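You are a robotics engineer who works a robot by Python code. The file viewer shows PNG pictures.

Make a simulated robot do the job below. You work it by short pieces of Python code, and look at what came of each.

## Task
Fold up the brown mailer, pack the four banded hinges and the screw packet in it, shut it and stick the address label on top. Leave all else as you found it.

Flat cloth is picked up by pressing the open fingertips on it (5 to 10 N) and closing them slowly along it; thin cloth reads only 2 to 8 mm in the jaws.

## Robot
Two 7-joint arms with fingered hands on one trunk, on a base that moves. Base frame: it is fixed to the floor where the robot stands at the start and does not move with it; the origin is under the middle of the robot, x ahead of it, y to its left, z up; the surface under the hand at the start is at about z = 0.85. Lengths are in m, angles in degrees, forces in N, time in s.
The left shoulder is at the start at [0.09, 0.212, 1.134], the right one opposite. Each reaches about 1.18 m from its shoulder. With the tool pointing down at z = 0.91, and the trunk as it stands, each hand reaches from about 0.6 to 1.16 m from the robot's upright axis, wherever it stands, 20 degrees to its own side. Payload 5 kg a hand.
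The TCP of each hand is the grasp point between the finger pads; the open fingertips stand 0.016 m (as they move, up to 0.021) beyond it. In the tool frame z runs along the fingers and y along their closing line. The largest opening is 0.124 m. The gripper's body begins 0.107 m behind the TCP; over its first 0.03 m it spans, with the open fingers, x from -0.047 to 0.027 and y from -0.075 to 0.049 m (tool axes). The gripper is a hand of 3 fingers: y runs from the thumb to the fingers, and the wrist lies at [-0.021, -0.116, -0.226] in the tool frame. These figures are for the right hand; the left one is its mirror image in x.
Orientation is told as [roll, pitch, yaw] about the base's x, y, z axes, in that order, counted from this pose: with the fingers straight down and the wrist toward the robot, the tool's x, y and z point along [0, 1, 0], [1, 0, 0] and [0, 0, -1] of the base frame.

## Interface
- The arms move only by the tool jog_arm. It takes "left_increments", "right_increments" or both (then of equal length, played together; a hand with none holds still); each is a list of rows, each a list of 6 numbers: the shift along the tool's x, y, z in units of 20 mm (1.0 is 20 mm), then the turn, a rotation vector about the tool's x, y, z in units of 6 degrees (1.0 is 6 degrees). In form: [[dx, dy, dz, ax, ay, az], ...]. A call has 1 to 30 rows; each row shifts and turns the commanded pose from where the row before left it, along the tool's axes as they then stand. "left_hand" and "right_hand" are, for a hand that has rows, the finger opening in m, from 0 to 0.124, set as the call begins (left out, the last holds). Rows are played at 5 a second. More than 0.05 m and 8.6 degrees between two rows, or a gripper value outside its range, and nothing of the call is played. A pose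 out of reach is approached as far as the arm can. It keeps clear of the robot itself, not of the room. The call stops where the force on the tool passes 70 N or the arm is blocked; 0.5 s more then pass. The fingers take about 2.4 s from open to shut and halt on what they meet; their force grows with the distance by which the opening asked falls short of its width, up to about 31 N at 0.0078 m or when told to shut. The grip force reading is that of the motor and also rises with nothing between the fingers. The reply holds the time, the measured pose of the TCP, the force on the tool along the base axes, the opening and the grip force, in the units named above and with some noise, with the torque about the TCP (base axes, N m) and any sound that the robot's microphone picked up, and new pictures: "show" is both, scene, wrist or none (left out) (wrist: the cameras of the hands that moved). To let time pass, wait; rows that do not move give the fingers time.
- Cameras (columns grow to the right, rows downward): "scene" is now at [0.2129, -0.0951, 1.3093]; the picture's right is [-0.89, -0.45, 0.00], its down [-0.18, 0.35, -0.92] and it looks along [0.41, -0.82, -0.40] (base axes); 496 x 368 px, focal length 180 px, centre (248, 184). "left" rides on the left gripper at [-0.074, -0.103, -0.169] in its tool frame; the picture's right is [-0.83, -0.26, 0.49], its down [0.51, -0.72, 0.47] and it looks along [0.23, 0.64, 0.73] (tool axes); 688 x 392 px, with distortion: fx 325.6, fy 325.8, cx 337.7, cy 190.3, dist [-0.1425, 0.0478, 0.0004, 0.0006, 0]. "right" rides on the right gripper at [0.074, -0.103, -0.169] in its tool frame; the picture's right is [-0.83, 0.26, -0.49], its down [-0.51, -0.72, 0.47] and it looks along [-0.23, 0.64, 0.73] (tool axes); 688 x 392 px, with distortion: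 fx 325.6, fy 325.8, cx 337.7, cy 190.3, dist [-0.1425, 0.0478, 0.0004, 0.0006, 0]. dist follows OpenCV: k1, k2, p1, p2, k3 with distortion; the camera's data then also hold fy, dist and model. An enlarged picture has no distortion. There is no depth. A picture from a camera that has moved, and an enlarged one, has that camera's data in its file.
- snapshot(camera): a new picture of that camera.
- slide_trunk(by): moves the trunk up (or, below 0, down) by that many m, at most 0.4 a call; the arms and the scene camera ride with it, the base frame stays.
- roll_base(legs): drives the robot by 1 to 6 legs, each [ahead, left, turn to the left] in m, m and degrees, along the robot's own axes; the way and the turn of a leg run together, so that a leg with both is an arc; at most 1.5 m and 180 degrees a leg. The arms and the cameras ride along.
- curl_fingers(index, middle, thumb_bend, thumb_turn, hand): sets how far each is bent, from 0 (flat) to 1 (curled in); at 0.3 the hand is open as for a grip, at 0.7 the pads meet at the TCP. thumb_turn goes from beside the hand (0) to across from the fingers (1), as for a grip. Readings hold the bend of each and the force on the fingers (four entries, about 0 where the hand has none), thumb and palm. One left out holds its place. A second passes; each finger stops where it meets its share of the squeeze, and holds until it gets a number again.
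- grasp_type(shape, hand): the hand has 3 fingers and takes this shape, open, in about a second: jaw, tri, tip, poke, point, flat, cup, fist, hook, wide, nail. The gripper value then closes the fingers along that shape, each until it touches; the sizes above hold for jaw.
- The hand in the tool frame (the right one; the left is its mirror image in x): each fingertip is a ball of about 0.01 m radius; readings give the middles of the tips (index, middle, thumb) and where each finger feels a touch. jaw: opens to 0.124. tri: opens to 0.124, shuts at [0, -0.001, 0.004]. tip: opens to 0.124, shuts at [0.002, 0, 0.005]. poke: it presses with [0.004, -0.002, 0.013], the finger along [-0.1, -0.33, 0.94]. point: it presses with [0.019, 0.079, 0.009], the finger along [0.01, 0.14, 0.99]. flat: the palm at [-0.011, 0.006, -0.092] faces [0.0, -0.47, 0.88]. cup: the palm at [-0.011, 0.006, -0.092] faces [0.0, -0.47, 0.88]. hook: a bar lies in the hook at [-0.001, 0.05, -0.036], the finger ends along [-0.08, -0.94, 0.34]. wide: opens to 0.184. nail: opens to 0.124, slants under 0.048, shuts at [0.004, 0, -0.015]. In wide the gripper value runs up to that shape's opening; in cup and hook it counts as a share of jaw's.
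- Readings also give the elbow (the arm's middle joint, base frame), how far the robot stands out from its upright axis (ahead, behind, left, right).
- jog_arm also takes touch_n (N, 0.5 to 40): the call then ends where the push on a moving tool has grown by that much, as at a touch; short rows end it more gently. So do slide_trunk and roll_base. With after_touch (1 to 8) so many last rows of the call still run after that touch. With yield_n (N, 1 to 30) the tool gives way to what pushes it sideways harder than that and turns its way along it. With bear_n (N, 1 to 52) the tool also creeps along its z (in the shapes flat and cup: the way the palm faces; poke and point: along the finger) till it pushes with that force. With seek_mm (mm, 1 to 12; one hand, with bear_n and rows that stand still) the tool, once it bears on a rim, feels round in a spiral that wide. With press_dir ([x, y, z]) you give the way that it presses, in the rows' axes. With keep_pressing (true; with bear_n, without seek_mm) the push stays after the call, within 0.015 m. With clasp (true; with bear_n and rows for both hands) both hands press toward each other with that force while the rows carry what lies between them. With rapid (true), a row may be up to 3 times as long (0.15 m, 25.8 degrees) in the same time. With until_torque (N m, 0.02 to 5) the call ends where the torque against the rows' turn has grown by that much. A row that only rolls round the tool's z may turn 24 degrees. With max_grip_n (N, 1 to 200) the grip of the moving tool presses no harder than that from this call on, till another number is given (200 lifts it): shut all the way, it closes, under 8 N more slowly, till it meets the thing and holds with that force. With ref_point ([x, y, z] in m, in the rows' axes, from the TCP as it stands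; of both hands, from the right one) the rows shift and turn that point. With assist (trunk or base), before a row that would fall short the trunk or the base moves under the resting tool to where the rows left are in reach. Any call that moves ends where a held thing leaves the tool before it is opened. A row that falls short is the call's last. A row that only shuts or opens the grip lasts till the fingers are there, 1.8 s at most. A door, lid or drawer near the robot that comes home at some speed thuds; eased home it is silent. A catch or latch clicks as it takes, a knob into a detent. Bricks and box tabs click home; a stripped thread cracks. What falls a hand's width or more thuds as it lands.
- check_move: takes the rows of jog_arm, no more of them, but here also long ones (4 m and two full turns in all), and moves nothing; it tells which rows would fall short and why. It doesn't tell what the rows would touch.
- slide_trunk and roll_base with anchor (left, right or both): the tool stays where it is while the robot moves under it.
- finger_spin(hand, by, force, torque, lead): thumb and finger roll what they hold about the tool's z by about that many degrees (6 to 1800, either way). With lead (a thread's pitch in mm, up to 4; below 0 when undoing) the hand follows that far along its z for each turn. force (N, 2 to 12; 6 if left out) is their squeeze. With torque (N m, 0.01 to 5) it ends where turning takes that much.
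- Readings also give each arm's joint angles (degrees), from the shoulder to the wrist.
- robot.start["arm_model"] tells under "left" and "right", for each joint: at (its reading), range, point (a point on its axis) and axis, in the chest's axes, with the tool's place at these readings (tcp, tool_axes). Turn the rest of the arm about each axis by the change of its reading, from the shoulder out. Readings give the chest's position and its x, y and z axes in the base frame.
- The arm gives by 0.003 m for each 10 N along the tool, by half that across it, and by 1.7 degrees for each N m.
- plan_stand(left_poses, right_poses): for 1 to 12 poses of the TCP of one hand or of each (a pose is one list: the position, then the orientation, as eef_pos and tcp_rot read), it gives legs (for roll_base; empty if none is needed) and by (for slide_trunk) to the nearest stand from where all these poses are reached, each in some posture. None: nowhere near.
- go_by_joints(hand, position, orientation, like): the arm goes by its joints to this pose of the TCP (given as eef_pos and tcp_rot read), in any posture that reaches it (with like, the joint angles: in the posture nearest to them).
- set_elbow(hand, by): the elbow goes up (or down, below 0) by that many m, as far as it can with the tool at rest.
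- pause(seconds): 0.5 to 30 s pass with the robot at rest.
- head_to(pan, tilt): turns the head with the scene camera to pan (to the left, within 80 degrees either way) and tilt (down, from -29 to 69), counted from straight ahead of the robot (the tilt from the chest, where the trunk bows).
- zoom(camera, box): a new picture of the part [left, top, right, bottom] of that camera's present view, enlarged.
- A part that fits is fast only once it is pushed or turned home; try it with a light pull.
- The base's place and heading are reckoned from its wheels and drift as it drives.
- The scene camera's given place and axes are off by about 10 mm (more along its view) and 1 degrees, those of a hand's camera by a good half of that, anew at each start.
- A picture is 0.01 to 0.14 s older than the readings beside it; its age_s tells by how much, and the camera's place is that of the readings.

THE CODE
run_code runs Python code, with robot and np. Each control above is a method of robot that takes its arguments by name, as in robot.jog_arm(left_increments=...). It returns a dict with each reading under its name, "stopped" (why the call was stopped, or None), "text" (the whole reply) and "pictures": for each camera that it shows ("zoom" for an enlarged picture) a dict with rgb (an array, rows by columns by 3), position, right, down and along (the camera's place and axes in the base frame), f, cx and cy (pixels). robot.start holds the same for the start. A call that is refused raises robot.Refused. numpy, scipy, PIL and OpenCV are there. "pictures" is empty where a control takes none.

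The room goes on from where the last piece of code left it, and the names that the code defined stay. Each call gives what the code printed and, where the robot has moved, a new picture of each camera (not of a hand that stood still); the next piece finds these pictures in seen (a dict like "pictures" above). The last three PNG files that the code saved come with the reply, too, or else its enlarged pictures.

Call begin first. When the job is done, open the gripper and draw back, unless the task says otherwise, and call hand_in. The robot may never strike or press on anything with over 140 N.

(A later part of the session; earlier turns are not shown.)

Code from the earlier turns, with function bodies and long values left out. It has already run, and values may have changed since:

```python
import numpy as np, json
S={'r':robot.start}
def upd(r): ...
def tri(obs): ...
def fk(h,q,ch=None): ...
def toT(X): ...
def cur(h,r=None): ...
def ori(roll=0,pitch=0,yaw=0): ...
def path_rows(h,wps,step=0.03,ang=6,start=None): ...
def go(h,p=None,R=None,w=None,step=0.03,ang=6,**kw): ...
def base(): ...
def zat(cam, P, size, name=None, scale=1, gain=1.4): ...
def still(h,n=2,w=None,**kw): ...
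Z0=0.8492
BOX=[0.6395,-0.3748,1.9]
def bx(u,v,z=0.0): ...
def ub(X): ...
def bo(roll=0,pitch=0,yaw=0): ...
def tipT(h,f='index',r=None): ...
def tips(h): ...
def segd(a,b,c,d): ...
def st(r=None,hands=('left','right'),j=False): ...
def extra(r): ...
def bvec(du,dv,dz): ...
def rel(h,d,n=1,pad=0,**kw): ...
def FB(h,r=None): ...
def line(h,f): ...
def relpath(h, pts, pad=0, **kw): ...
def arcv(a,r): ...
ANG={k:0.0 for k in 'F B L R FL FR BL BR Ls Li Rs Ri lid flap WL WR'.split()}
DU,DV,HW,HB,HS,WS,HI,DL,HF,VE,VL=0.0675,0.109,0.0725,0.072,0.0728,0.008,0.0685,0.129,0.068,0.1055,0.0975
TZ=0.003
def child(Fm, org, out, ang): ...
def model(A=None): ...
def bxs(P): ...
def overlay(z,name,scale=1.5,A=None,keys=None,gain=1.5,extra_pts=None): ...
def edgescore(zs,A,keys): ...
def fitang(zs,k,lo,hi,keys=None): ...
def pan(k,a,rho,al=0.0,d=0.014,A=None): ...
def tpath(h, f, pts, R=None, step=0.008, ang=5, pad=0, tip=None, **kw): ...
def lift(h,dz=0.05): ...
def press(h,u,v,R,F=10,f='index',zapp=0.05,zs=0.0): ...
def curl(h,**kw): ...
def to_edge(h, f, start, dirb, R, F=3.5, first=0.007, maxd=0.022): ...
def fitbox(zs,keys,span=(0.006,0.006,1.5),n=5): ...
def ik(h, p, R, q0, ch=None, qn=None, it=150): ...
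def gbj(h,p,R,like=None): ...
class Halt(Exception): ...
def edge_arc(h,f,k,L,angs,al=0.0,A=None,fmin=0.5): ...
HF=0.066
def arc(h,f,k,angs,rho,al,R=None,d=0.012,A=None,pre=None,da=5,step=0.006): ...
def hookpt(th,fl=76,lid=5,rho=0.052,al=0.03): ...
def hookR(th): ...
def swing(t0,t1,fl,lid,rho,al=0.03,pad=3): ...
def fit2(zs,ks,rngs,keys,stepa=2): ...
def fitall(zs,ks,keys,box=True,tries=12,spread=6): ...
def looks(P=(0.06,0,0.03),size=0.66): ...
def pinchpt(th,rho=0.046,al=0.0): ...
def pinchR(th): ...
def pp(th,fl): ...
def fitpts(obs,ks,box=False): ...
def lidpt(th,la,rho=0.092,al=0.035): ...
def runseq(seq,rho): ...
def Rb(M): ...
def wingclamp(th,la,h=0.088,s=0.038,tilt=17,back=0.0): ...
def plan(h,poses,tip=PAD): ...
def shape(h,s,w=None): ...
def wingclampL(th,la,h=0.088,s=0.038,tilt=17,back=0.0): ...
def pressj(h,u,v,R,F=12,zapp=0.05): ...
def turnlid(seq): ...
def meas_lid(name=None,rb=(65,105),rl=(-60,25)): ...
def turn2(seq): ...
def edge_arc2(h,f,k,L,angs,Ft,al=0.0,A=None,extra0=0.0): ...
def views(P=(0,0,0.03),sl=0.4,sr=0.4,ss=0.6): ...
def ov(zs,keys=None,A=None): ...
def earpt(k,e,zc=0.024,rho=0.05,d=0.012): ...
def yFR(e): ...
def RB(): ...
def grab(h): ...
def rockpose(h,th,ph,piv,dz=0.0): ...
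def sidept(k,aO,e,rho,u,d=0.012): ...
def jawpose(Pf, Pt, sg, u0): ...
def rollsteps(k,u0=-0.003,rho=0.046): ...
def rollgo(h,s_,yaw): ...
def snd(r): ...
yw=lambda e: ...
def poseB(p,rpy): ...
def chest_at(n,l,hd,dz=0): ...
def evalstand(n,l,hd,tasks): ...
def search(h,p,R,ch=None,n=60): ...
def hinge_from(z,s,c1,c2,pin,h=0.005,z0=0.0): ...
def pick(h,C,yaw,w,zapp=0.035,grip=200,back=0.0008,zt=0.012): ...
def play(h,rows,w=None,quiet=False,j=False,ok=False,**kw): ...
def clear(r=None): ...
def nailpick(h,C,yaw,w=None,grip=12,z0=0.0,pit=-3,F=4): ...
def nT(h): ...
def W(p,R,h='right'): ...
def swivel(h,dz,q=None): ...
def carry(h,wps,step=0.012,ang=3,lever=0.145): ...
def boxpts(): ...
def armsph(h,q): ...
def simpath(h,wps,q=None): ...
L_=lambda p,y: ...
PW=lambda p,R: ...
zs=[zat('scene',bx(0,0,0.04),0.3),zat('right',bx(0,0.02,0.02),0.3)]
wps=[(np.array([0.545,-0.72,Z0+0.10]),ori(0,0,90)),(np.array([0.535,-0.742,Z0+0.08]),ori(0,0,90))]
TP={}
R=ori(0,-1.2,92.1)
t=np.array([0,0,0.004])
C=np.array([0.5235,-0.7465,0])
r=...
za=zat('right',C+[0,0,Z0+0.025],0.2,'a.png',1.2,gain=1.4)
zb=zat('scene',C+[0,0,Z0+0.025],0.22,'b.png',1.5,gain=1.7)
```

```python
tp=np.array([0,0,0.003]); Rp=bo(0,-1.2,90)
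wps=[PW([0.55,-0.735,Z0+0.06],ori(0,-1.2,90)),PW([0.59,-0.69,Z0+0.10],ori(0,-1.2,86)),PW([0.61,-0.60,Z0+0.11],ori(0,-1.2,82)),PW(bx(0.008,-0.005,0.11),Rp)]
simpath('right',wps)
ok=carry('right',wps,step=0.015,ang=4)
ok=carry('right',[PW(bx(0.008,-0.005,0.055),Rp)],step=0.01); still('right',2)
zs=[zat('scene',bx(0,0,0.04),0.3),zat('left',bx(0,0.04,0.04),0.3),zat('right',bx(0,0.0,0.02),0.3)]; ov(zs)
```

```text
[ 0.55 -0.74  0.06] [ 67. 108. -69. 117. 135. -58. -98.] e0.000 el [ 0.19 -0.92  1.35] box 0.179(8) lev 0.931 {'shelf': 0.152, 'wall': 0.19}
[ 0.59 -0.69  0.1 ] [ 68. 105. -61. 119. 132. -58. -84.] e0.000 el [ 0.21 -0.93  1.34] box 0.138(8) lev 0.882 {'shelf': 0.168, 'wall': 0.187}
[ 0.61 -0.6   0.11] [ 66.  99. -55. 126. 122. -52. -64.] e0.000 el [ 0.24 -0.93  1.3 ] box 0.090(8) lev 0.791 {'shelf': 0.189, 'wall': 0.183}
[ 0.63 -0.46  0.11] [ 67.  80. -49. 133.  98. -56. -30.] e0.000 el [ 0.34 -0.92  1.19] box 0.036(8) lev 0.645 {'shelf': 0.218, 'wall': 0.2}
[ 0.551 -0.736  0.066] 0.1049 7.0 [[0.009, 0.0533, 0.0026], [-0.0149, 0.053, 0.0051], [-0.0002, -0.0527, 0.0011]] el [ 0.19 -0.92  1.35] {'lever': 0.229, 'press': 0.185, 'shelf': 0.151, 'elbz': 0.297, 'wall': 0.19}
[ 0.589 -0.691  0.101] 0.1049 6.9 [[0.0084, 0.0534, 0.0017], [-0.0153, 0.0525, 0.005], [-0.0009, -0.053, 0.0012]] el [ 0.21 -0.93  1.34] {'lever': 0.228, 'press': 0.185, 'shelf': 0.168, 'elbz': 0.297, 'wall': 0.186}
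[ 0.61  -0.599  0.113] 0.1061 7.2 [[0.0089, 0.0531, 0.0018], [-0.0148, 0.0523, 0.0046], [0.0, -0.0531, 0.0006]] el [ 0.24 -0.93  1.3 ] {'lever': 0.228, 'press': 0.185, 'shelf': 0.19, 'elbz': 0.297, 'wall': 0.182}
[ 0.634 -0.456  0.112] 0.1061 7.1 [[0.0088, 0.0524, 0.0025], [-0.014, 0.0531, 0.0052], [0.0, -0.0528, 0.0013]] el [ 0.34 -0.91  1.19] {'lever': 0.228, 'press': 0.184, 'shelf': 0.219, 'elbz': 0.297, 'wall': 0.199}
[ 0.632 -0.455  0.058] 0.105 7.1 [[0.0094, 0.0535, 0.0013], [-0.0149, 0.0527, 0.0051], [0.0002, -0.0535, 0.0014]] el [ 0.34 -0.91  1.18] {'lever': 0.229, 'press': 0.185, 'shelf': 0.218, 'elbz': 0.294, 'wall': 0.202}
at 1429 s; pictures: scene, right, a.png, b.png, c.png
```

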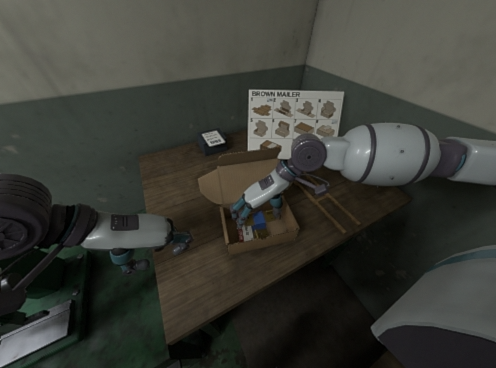

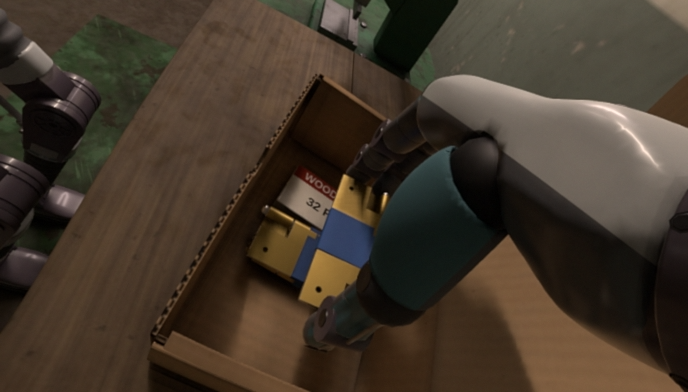

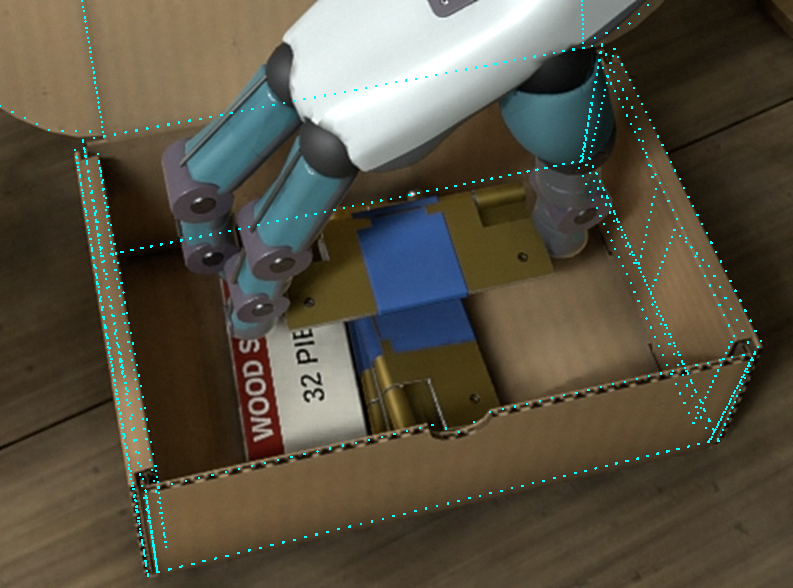

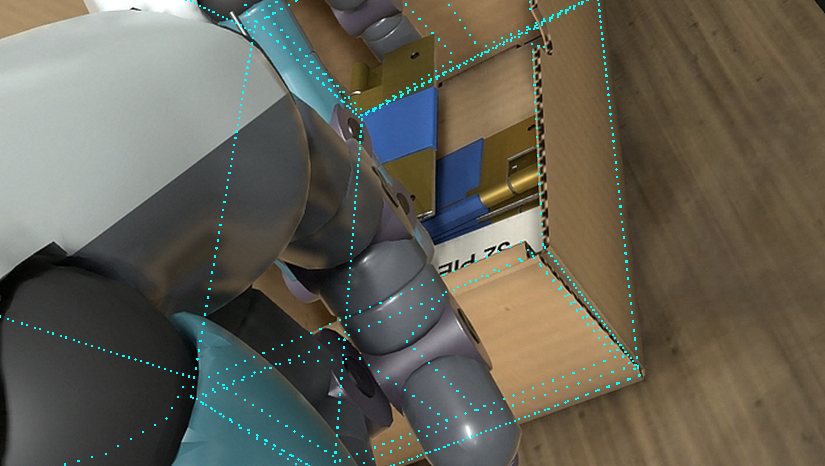

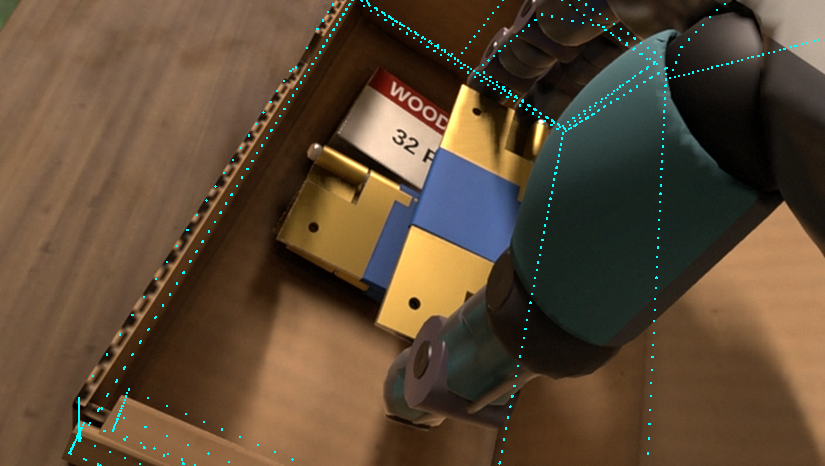

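```python
r=rel('right',[0,0,-0.032],n=13,touch_n=2,quiet=True,ok=True); print(r['stopped'],ub(cur('right')[0]+Rp@tp).round(4),r['right_finger forces'],r.get('right_touch'))
r=still('right',5,0.116,ok=True); print(snd(r))
r=rel('right',[0,0,0.085],n=6,pad=1,quiet=True)
ok=carry('right',[(np.array([0.60,-0.62,Z0+0.13]),ori(0,0,85))],step=0.02,ang=5); still('right',1,0.05)
zs=[zat('scene',bx(0,0,0.04),0.3),zat('right',bx(0,0.02,0.02),0.3)]
fitbox(zs,['B','L','R','Ls','Rs'],(0.006,0.006,2),5); ov(zs)
```

```text
stopped in row 12 (right hand): the force on the tool changed by as much as was asked; the commanded pose now lies on the row's line, as far along as the tool got [ 0.0075 -0.0067  0.0283] [6.7, 7.6, 0.0, 0.0, 13.6, 0.0] [[0.0089, 0.0523, 0.0019], [-0.015, 0.0544, 0.0058], [0.0003, -0.0528, 0.0014]]
[]
[ 0.602 -0.621  0.128] 0.1148 0.0 None el [ 0.23 -0.93  1.32] {'lever': 0.227, 'press': 0.183, 'shelf': 0.185, 'elbz': 0.293, 'wall': 0.184}
BOX [0.6233, -0.4481, -9.44]
at 1440 s; pictures: scene, right, a.png, b.png
```

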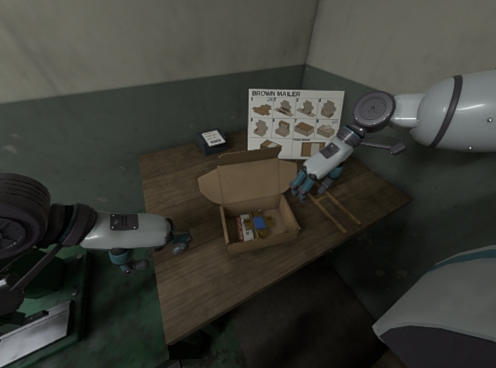

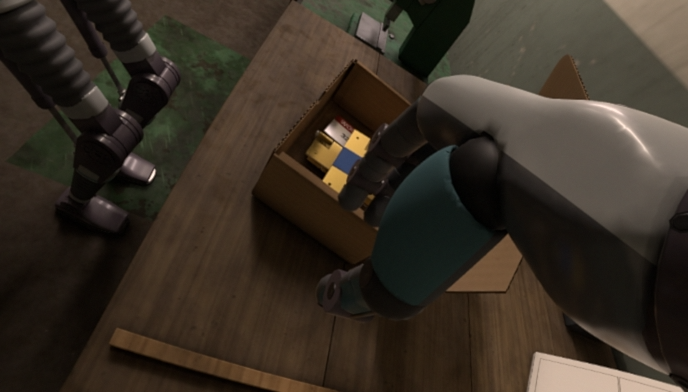

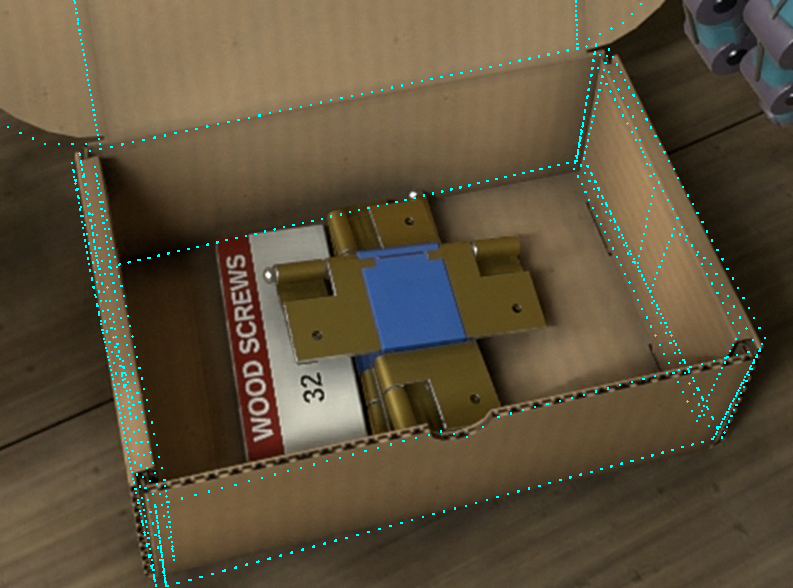

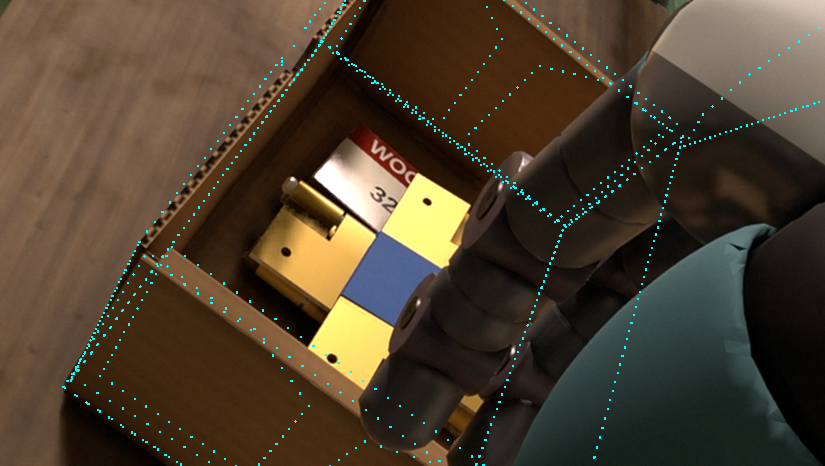

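```python
BOX[:]=[0.6257,-0.4487,-11.16]
ok=carry('right',[(np.array([0.63,-0.74,Z0+0.13]),ori(0,0,80)),(np.array([0.69,-0.85,Z0+0.12]),ori(0,0,70))],step=0.02,ang=5)
def clear_at(n,l,hd):
    rr=dict(S['r']); c,C=chest_at(n,l,hd); rr['chest position']=c; rr['chest axes']=C.T; 
    return clear(rr),[toT(fk(h,rr[h+'_joint angles'],(c,C))[0]).round(3) for h in ('left','right')]
print(clear_at(0.026,-0.193,12.7)); print(clear_at(0.05,-0.19,10)); print(clear_at(0.08,-0.22,8.3))
```

```text
[ 0.629 -0.739  0.13 ] 0.0499 0.1 None el [ 0.21 -0.93  1.33] {'lever': 0.227, 'press': 0.183, 'shelf': 0.174, 'elbz': 0.293, 'wall': 0.186}
[ 0.691 -0.851  0.118] 0.0498 0.1 None el [ 0.24 -0.93  1.3 ] {'lever': 0.227, 'press': 0.183, 'shelf': 0.19, 'elbz': 0.293, 'wall': 0.135}
({'lever': 0.326, 'press': 0.305, 'shelf': 0.144, 'elbz': 0.293, 'wall': 0.254}, [array([ 0.455, -0.059,  0.982]), array([ 0.663, -0.704,  0.968])])
({'lever': 0.301, 'press': 0.274, 'shelf': 0.148, 'elbz': 0.293, 'wall': 0.236}, [array([ 0.484, -0.077,  0.982]), array([ 0.662, -0.73 ,  0.968])])
({'lever': 0.283, 'press': 0.249, 'shelf': 0.162, 'elbz': 0.293, 'wall': 0.194}, [array([ 0.518, -0.119,  0.982]), array([ 0.676, -0.778,  0.968])])
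at 1444 s; pictures: scene, right
```

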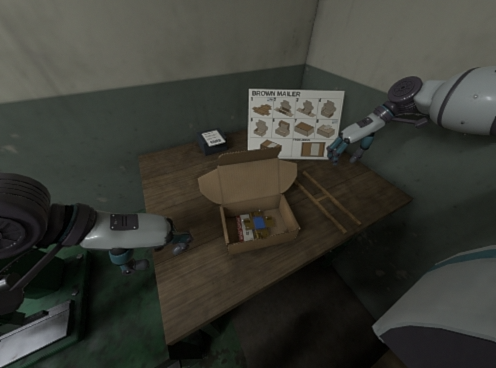

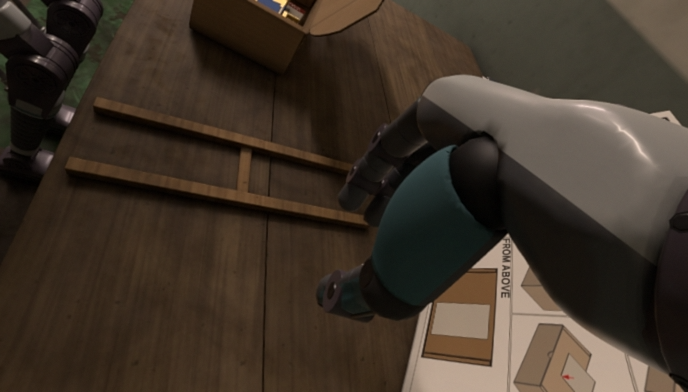

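```python
import inspect
st(j=True); print(base()); print(clear())
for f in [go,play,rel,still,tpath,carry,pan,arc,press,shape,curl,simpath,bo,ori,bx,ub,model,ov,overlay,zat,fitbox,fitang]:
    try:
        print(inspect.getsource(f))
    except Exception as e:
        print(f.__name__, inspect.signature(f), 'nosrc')
```

```text
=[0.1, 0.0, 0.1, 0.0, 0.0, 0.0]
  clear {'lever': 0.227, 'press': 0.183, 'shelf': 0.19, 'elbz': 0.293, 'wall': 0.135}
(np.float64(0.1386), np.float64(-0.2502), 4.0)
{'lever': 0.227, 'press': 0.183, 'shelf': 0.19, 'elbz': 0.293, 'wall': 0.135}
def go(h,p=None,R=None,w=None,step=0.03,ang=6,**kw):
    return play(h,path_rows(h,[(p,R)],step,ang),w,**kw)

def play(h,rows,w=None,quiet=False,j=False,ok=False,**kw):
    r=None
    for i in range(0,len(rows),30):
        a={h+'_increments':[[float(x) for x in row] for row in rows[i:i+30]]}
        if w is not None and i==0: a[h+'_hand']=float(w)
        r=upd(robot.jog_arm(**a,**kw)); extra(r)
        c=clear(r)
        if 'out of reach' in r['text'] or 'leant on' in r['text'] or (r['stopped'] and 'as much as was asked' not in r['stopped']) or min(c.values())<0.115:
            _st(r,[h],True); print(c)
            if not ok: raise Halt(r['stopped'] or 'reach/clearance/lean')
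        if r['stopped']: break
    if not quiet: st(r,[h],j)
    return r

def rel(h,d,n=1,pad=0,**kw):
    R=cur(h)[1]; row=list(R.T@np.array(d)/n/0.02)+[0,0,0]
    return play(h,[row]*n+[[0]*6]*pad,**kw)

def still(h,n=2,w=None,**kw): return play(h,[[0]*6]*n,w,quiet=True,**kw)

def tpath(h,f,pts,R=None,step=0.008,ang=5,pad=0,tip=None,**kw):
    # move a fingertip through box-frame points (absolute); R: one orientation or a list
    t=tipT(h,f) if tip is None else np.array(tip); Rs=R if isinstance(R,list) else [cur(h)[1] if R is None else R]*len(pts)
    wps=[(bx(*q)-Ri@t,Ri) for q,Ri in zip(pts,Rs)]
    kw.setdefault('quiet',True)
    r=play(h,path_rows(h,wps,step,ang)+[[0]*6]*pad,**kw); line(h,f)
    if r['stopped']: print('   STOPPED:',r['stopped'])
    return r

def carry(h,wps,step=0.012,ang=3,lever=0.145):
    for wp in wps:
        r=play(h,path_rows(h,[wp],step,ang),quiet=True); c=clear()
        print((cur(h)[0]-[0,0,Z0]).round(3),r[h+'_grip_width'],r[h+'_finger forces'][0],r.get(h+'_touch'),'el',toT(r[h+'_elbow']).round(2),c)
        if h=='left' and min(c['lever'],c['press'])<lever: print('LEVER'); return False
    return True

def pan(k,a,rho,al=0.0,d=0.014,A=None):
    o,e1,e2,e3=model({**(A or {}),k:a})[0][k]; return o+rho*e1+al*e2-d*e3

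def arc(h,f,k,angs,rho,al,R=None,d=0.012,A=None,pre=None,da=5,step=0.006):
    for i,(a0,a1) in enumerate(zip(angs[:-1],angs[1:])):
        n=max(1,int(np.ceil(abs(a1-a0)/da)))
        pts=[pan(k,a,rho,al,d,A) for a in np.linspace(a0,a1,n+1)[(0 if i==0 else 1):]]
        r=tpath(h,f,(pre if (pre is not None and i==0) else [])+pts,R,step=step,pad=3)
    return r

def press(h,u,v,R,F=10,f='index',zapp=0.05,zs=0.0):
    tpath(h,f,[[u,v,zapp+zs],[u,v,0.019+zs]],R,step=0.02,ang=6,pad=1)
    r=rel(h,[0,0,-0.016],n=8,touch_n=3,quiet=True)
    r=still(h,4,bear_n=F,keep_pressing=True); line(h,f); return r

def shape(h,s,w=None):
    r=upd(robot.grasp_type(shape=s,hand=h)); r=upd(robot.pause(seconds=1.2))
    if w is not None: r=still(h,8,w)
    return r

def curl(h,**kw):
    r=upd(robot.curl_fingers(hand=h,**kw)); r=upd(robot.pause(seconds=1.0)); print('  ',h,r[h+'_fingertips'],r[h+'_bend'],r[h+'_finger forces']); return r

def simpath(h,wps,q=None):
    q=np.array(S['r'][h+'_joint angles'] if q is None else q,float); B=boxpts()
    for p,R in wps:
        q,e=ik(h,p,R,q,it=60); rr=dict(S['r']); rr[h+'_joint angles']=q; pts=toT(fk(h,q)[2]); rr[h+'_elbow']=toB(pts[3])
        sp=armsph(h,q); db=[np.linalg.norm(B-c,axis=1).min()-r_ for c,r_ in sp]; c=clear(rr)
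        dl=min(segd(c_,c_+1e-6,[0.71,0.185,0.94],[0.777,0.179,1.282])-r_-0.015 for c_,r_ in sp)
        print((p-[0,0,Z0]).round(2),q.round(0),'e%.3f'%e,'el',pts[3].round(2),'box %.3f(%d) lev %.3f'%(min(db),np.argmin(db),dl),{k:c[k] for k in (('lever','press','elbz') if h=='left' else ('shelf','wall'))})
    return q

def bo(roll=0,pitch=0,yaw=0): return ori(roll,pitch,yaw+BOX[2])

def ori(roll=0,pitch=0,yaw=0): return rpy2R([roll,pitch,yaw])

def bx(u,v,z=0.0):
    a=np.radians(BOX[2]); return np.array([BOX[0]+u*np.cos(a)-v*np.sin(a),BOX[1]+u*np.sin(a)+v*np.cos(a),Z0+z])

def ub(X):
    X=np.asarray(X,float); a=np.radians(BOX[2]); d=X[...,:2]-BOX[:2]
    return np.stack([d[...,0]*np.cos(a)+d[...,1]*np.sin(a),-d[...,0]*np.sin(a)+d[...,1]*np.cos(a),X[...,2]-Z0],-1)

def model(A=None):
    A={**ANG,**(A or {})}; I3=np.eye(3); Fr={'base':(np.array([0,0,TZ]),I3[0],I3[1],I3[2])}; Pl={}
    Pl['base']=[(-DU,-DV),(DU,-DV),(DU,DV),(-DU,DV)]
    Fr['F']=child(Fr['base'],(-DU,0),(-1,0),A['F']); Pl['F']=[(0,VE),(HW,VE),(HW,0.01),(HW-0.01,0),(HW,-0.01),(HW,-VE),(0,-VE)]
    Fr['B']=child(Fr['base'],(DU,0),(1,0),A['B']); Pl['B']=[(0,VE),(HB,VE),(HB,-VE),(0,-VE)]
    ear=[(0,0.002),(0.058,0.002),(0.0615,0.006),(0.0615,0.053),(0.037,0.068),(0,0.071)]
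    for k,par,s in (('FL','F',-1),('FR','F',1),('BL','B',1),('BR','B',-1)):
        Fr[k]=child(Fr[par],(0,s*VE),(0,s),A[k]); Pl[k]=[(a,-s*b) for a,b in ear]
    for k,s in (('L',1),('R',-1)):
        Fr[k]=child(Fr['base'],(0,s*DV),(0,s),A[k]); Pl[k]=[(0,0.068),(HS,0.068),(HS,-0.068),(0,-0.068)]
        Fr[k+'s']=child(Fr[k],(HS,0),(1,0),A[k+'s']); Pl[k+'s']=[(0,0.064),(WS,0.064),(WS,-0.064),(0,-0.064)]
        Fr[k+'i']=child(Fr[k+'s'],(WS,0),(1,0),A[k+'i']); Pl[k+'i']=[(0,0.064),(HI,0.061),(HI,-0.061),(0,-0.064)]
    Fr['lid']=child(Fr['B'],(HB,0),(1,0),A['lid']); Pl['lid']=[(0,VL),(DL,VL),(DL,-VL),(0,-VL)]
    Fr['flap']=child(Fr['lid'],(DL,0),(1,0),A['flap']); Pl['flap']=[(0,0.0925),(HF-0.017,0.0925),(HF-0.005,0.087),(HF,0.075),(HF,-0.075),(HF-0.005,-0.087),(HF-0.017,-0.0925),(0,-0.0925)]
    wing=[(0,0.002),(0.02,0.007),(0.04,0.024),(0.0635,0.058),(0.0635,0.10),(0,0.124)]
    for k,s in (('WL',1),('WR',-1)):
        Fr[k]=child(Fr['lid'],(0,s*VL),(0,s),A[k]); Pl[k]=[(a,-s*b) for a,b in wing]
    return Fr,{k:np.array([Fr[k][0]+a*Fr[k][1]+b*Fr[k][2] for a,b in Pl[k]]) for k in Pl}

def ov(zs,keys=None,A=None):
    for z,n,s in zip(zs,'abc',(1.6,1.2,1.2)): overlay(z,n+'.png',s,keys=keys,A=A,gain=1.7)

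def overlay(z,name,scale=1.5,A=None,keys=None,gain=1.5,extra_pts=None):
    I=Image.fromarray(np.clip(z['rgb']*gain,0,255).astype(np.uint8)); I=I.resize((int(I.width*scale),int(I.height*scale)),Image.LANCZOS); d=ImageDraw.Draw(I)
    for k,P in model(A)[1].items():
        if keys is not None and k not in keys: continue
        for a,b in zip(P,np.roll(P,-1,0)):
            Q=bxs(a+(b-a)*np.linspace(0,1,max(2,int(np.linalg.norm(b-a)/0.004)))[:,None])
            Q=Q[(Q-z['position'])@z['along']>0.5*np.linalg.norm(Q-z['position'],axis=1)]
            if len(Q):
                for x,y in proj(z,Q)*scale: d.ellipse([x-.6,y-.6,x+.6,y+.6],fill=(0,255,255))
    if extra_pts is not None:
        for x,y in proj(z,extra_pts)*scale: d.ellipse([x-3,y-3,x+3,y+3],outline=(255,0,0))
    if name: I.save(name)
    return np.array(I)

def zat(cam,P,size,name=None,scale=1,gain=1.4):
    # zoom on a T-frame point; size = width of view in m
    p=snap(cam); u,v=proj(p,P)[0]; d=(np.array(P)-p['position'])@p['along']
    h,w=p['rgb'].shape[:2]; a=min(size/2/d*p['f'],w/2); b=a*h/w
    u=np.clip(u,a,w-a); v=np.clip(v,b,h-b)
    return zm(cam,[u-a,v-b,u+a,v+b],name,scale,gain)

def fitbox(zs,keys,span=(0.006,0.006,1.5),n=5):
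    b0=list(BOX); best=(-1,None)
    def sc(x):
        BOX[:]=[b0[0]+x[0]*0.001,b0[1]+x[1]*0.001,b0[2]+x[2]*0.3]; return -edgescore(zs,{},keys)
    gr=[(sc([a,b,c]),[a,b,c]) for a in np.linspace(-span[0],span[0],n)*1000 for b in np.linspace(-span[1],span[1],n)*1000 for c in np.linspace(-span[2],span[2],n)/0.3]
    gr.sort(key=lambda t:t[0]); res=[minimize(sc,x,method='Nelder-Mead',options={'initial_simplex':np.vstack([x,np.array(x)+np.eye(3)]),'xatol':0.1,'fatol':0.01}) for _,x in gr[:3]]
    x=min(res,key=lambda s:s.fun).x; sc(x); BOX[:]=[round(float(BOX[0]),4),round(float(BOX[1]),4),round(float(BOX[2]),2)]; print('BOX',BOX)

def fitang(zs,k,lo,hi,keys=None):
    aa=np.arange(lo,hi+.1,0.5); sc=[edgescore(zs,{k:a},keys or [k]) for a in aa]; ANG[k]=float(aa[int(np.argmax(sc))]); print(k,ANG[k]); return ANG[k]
at 1444 s; pictures: none, as the robot has not moved
```

```python
r=upd(robot.roll_base(legs=[[-0.1045,0.073,8.7]])); print(r['stopped']); print(base()); st(j=True); print(clear())
print(ANG); print(HW,HB,HS,DU,DV,VE,VL,DL,HF,WS,HI,TZ)
```

```text
None
(np.float64(0.0245), np.float64(-0.195), 13.0)
t=1445.8
  l p=[0.4533, -0.0552, 0.9821] rpy=[0.1, -0.5, -79.3] F=[-0.4, -0.3, 0.4] w=0.0485 gf=0.1 el=[0.24, 0.41, 1.03] j=[74.0, 46.0, -50.0, 136.0, 84.0, -78.0, -15.0] ff=[0.0, 0.1, 0.1, 0.0, 0.0, 0.0]
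  r p=[0.6635, -0.7005, 0.9666] rpy=[-0.1, -0.2, 78.4] F=[0.4, -1.3, 0.3] w=0.0498 gf=0.1 el=[0.23, -0.85, 1.3] j=[67.0, 99.0, -56.0, 94.0, 134.0, -66.0, -83.0] ff=[0.1, 0.0, 0.1, 0.1, 0.0, 0.1]
  clear {'lever': 0.325, 'press': 0.304, 'shelf': 0.145, 'elbz': 0.291, 'wall': 0.258}
{'lever': 0.325, 'press': 0.304, 'shelf': 0.145, 'elbz': 0.291, 'wall': 0.258}
{'F': 87, 'B': 86.0, 'L': 90, 'R': 90, 'FL': 90, 'FR': 90, 'BL': 90, 'BR': 90, 'Ls': 90, 'Li': 90, 'Rs': 90, 'Ri': 90, 'lid': -20.9, 'flap': 45.7, 'WL': 1.0, 'WR': 0.3}
0.0725 0.072 0.0728 0.0675 0.109 0.1055 0.0975 0.129 0.066 0.008 0.0685 0.003
at 1446 s; pictures: scene, right, left
```

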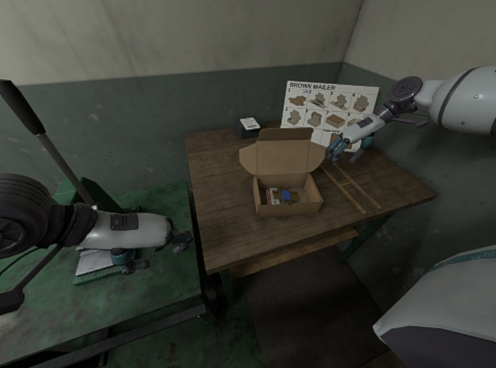

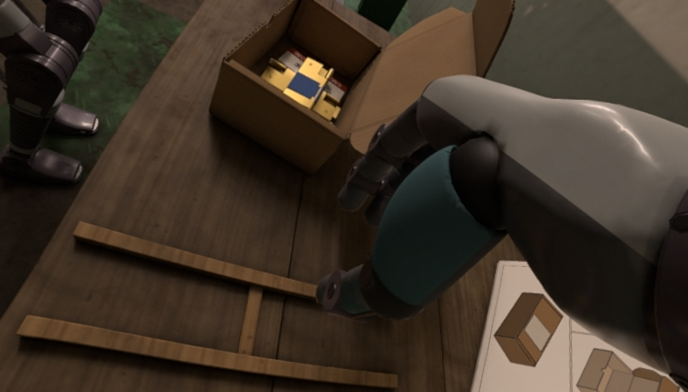

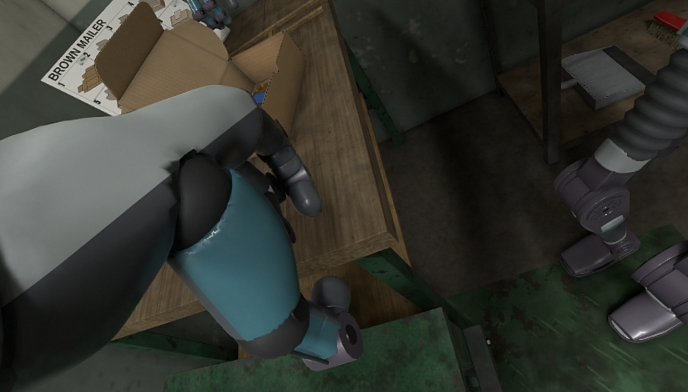

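```python
zs=views((0.02,0,0.1),0.5,0.5,0.55)
fitbox([zs[0],zs[2]],['F','B','L','R','Ls','Rs'],span=(0.004,0.004,1.0),n=3)
overlay(zs[0],'a.png',1.8,keys=['F','B','L','R','Ls','Rs','lid','flap','WL','WR'],gain=1.7)
overlay(zs[2],'b.png',1.3,keys=['F','B','L','R','Ls','Rs','lid','flap','WL','WR'],gain=1.5)
z=zat('scene',[0.9,-0.77,Z0+0.15],0.55,'c.png',2,1.3)
```

```text
BOX [0.6231, -0.4502, -11.64]
at 1446 s; pictures: a.png, b.png, c.png
```

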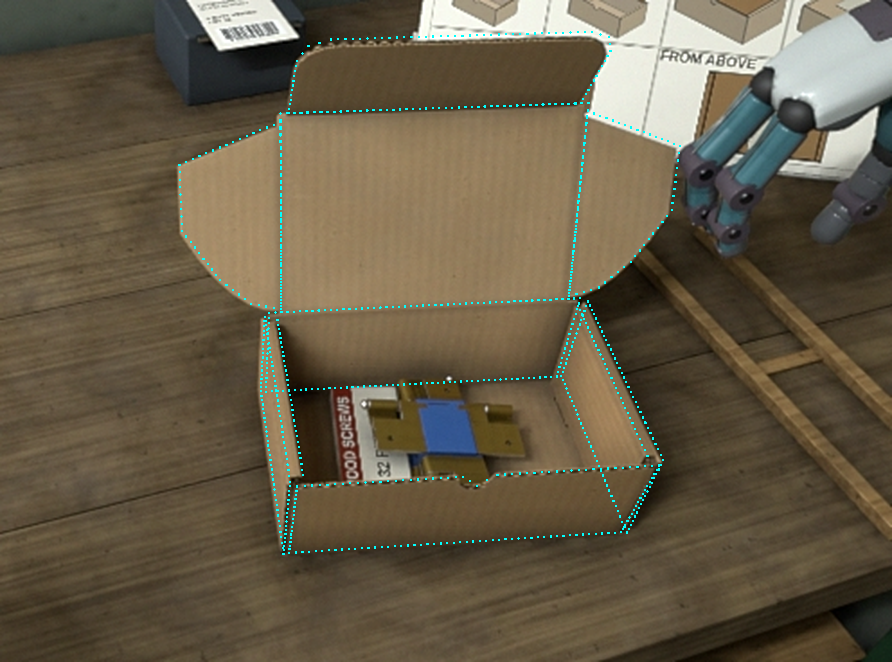

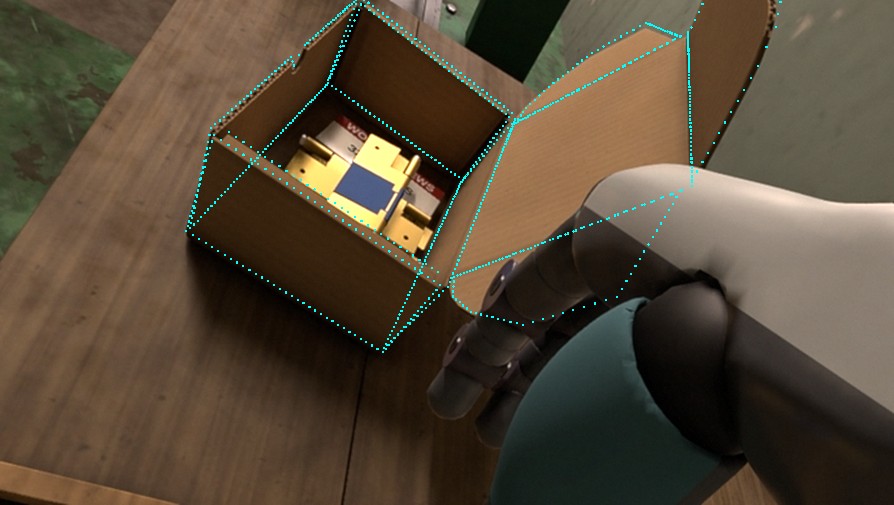

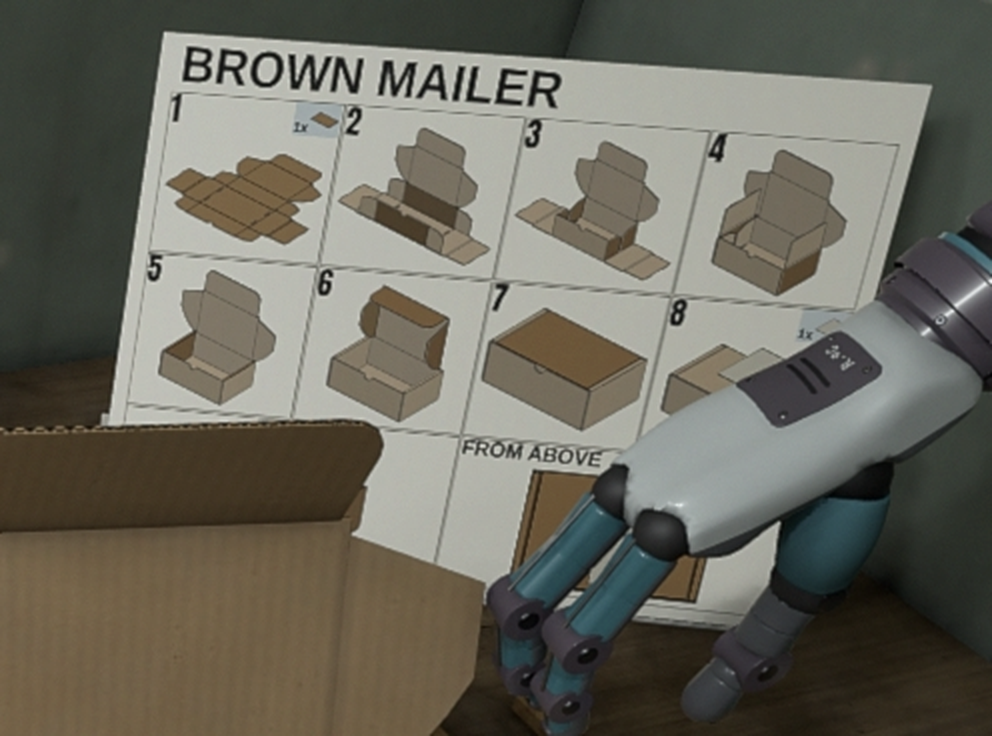

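```python
from scipy.spatial.transform import Rotation as Rot
def Rax(ax,deg):
    ax=np.array(ax,float); return Rot.from_rotvec(ax/np.linalg.norm(ax)*np.radians(deg)).as_matrix()
for k in ('lid','flap','WL','WR'): print(k,[x.round(3) for x in model()[0][k]])
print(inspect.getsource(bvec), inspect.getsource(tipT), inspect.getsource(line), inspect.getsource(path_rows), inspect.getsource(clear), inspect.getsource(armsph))
print('right pinch')
for roll in (0,-25,25):
    R=bo(0,-21,0)@Rax([0,1,0],roll); print(roll, ub(bx(0,0,0)+R[:,2]).round(2))
    p=bx(*pan('flap',46,0.047,-0.03,0))
    q=simpath('right',[(bx(0.0,-0.33,0.25),bo(0,-10,70)),(bx(0.05,-0.15,0.33),bo(0,-15,35)),(p-R[:,2]*0.06,R),(p,R)])
print('left pinch')
for roll in (0,-25,25):
    R=bo(0,-21,0)@Rax([0,1,0],roll); print(roll, ub(bx(0,0,0)+R[:,2]).round(2))
    p=bx(*pan('flap',46,0.047,0.03,0))
    q=simpath('left',[(bx(-0.1,0.3,0.25),bo(0,-10,-60)),(bx(0.05,0.15,0.33),bo(0,-15,-30)),(p-R[:,2]*0.06,R),(p,R)])
```

```text
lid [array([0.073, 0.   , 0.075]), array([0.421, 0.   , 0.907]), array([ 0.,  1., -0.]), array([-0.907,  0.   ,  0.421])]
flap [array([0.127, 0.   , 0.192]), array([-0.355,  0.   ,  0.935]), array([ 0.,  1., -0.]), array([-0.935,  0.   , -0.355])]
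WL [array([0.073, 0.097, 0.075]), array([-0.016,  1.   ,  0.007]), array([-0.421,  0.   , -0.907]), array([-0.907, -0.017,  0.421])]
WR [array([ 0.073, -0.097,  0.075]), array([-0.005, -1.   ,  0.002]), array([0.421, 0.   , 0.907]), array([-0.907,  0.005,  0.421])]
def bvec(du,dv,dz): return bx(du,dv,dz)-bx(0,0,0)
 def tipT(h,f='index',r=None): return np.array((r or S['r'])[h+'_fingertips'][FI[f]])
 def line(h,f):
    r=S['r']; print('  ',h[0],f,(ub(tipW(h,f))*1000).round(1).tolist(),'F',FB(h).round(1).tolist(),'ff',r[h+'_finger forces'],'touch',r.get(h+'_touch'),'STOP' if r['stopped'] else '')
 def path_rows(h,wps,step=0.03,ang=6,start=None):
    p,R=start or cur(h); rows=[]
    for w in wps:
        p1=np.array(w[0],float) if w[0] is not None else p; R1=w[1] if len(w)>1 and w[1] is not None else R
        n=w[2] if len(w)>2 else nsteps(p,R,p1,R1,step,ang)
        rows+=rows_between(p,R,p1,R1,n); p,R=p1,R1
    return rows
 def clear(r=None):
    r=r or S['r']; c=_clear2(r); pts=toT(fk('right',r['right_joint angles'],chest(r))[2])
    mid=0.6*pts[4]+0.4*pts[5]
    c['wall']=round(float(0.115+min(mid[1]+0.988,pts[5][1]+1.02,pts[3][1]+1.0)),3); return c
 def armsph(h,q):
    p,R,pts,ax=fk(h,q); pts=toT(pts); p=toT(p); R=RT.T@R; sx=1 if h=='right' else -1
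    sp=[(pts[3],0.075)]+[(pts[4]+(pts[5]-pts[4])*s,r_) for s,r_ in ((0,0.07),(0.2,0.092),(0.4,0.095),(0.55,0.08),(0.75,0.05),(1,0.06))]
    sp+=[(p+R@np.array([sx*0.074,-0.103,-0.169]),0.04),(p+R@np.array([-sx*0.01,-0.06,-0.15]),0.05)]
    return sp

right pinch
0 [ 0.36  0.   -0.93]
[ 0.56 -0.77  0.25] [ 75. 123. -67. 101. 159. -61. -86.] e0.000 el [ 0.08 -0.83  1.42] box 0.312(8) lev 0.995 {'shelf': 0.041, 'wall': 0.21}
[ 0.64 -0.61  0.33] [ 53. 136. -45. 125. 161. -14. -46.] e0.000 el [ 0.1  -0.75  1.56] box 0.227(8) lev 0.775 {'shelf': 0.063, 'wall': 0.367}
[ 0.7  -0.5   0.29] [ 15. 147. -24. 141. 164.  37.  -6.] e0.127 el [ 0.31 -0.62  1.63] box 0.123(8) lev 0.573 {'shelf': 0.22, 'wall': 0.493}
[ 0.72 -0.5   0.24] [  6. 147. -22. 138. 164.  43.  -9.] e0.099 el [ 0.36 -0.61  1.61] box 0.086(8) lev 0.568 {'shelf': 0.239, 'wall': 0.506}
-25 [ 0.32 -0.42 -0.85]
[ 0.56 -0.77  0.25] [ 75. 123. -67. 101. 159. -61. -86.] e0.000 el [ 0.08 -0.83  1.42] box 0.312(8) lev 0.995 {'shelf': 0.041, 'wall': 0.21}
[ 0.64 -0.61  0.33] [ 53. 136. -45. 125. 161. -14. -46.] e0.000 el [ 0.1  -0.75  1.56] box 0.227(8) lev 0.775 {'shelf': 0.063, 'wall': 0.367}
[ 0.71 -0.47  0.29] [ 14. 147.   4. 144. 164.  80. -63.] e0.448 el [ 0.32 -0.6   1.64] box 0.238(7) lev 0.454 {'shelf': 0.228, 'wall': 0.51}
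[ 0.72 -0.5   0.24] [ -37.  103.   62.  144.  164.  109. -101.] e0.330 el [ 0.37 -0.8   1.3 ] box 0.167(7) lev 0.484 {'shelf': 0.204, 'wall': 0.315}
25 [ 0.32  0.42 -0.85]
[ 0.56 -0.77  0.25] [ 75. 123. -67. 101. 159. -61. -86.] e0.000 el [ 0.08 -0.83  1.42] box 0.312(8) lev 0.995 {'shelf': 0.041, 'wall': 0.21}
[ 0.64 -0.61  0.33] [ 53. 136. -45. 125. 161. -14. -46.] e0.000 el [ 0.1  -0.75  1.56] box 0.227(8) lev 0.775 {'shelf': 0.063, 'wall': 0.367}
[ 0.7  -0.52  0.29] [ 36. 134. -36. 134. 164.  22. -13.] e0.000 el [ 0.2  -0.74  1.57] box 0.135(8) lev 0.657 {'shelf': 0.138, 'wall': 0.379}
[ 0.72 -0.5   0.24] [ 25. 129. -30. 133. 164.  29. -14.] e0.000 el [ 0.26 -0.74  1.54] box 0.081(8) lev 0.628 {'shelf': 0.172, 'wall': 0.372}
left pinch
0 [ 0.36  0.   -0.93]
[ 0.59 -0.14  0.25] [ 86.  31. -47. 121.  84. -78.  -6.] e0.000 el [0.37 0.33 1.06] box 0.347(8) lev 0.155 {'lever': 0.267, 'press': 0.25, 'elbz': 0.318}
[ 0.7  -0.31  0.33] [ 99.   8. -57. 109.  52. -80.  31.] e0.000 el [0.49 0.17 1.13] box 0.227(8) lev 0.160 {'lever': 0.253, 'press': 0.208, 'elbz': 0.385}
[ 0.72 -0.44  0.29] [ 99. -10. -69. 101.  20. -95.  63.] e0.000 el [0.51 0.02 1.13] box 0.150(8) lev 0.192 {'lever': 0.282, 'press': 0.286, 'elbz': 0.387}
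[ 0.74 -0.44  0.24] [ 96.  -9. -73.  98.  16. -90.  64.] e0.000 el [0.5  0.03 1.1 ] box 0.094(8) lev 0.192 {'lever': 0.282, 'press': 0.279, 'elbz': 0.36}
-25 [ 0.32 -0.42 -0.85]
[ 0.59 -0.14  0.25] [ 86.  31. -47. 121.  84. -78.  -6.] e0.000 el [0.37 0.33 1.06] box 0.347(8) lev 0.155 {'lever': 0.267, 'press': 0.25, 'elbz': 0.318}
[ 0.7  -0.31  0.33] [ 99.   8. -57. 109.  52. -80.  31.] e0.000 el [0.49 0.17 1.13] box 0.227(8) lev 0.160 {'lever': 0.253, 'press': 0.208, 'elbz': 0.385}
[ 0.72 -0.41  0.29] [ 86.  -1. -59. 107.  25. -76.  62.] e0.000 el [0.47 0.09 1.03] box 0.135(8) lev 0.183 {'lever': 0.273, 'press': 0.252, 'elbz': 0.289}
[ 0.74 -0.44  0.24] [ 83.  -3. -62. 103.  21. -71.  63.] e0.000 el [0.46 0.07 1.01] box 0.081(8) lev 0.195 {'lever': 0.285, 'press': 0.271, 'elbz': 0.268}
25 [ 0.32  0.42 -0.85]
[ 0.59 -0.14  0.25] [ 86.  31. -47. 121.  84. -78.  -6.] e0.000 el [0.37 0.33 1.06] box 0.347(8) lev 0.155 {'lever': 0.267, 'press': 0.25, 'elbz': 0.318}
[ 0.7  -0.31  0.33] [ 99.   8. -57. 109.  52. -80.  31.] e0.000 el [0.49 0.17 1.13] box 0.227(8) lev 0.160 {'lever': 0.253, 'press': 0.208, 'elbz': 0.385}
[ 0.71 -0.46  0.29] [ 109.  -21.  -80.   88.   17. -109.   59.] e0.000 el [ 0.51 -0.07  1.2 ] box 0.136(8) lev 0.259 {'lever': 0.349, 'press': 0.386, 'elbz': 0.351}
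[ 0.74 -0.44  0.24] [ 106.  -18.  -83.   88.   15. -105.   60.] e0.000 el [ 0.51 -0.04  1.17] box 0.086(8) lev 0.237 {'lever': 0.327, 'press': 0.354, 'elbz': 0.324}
at 1446 s; pictures: none, as the robot has not moved
```

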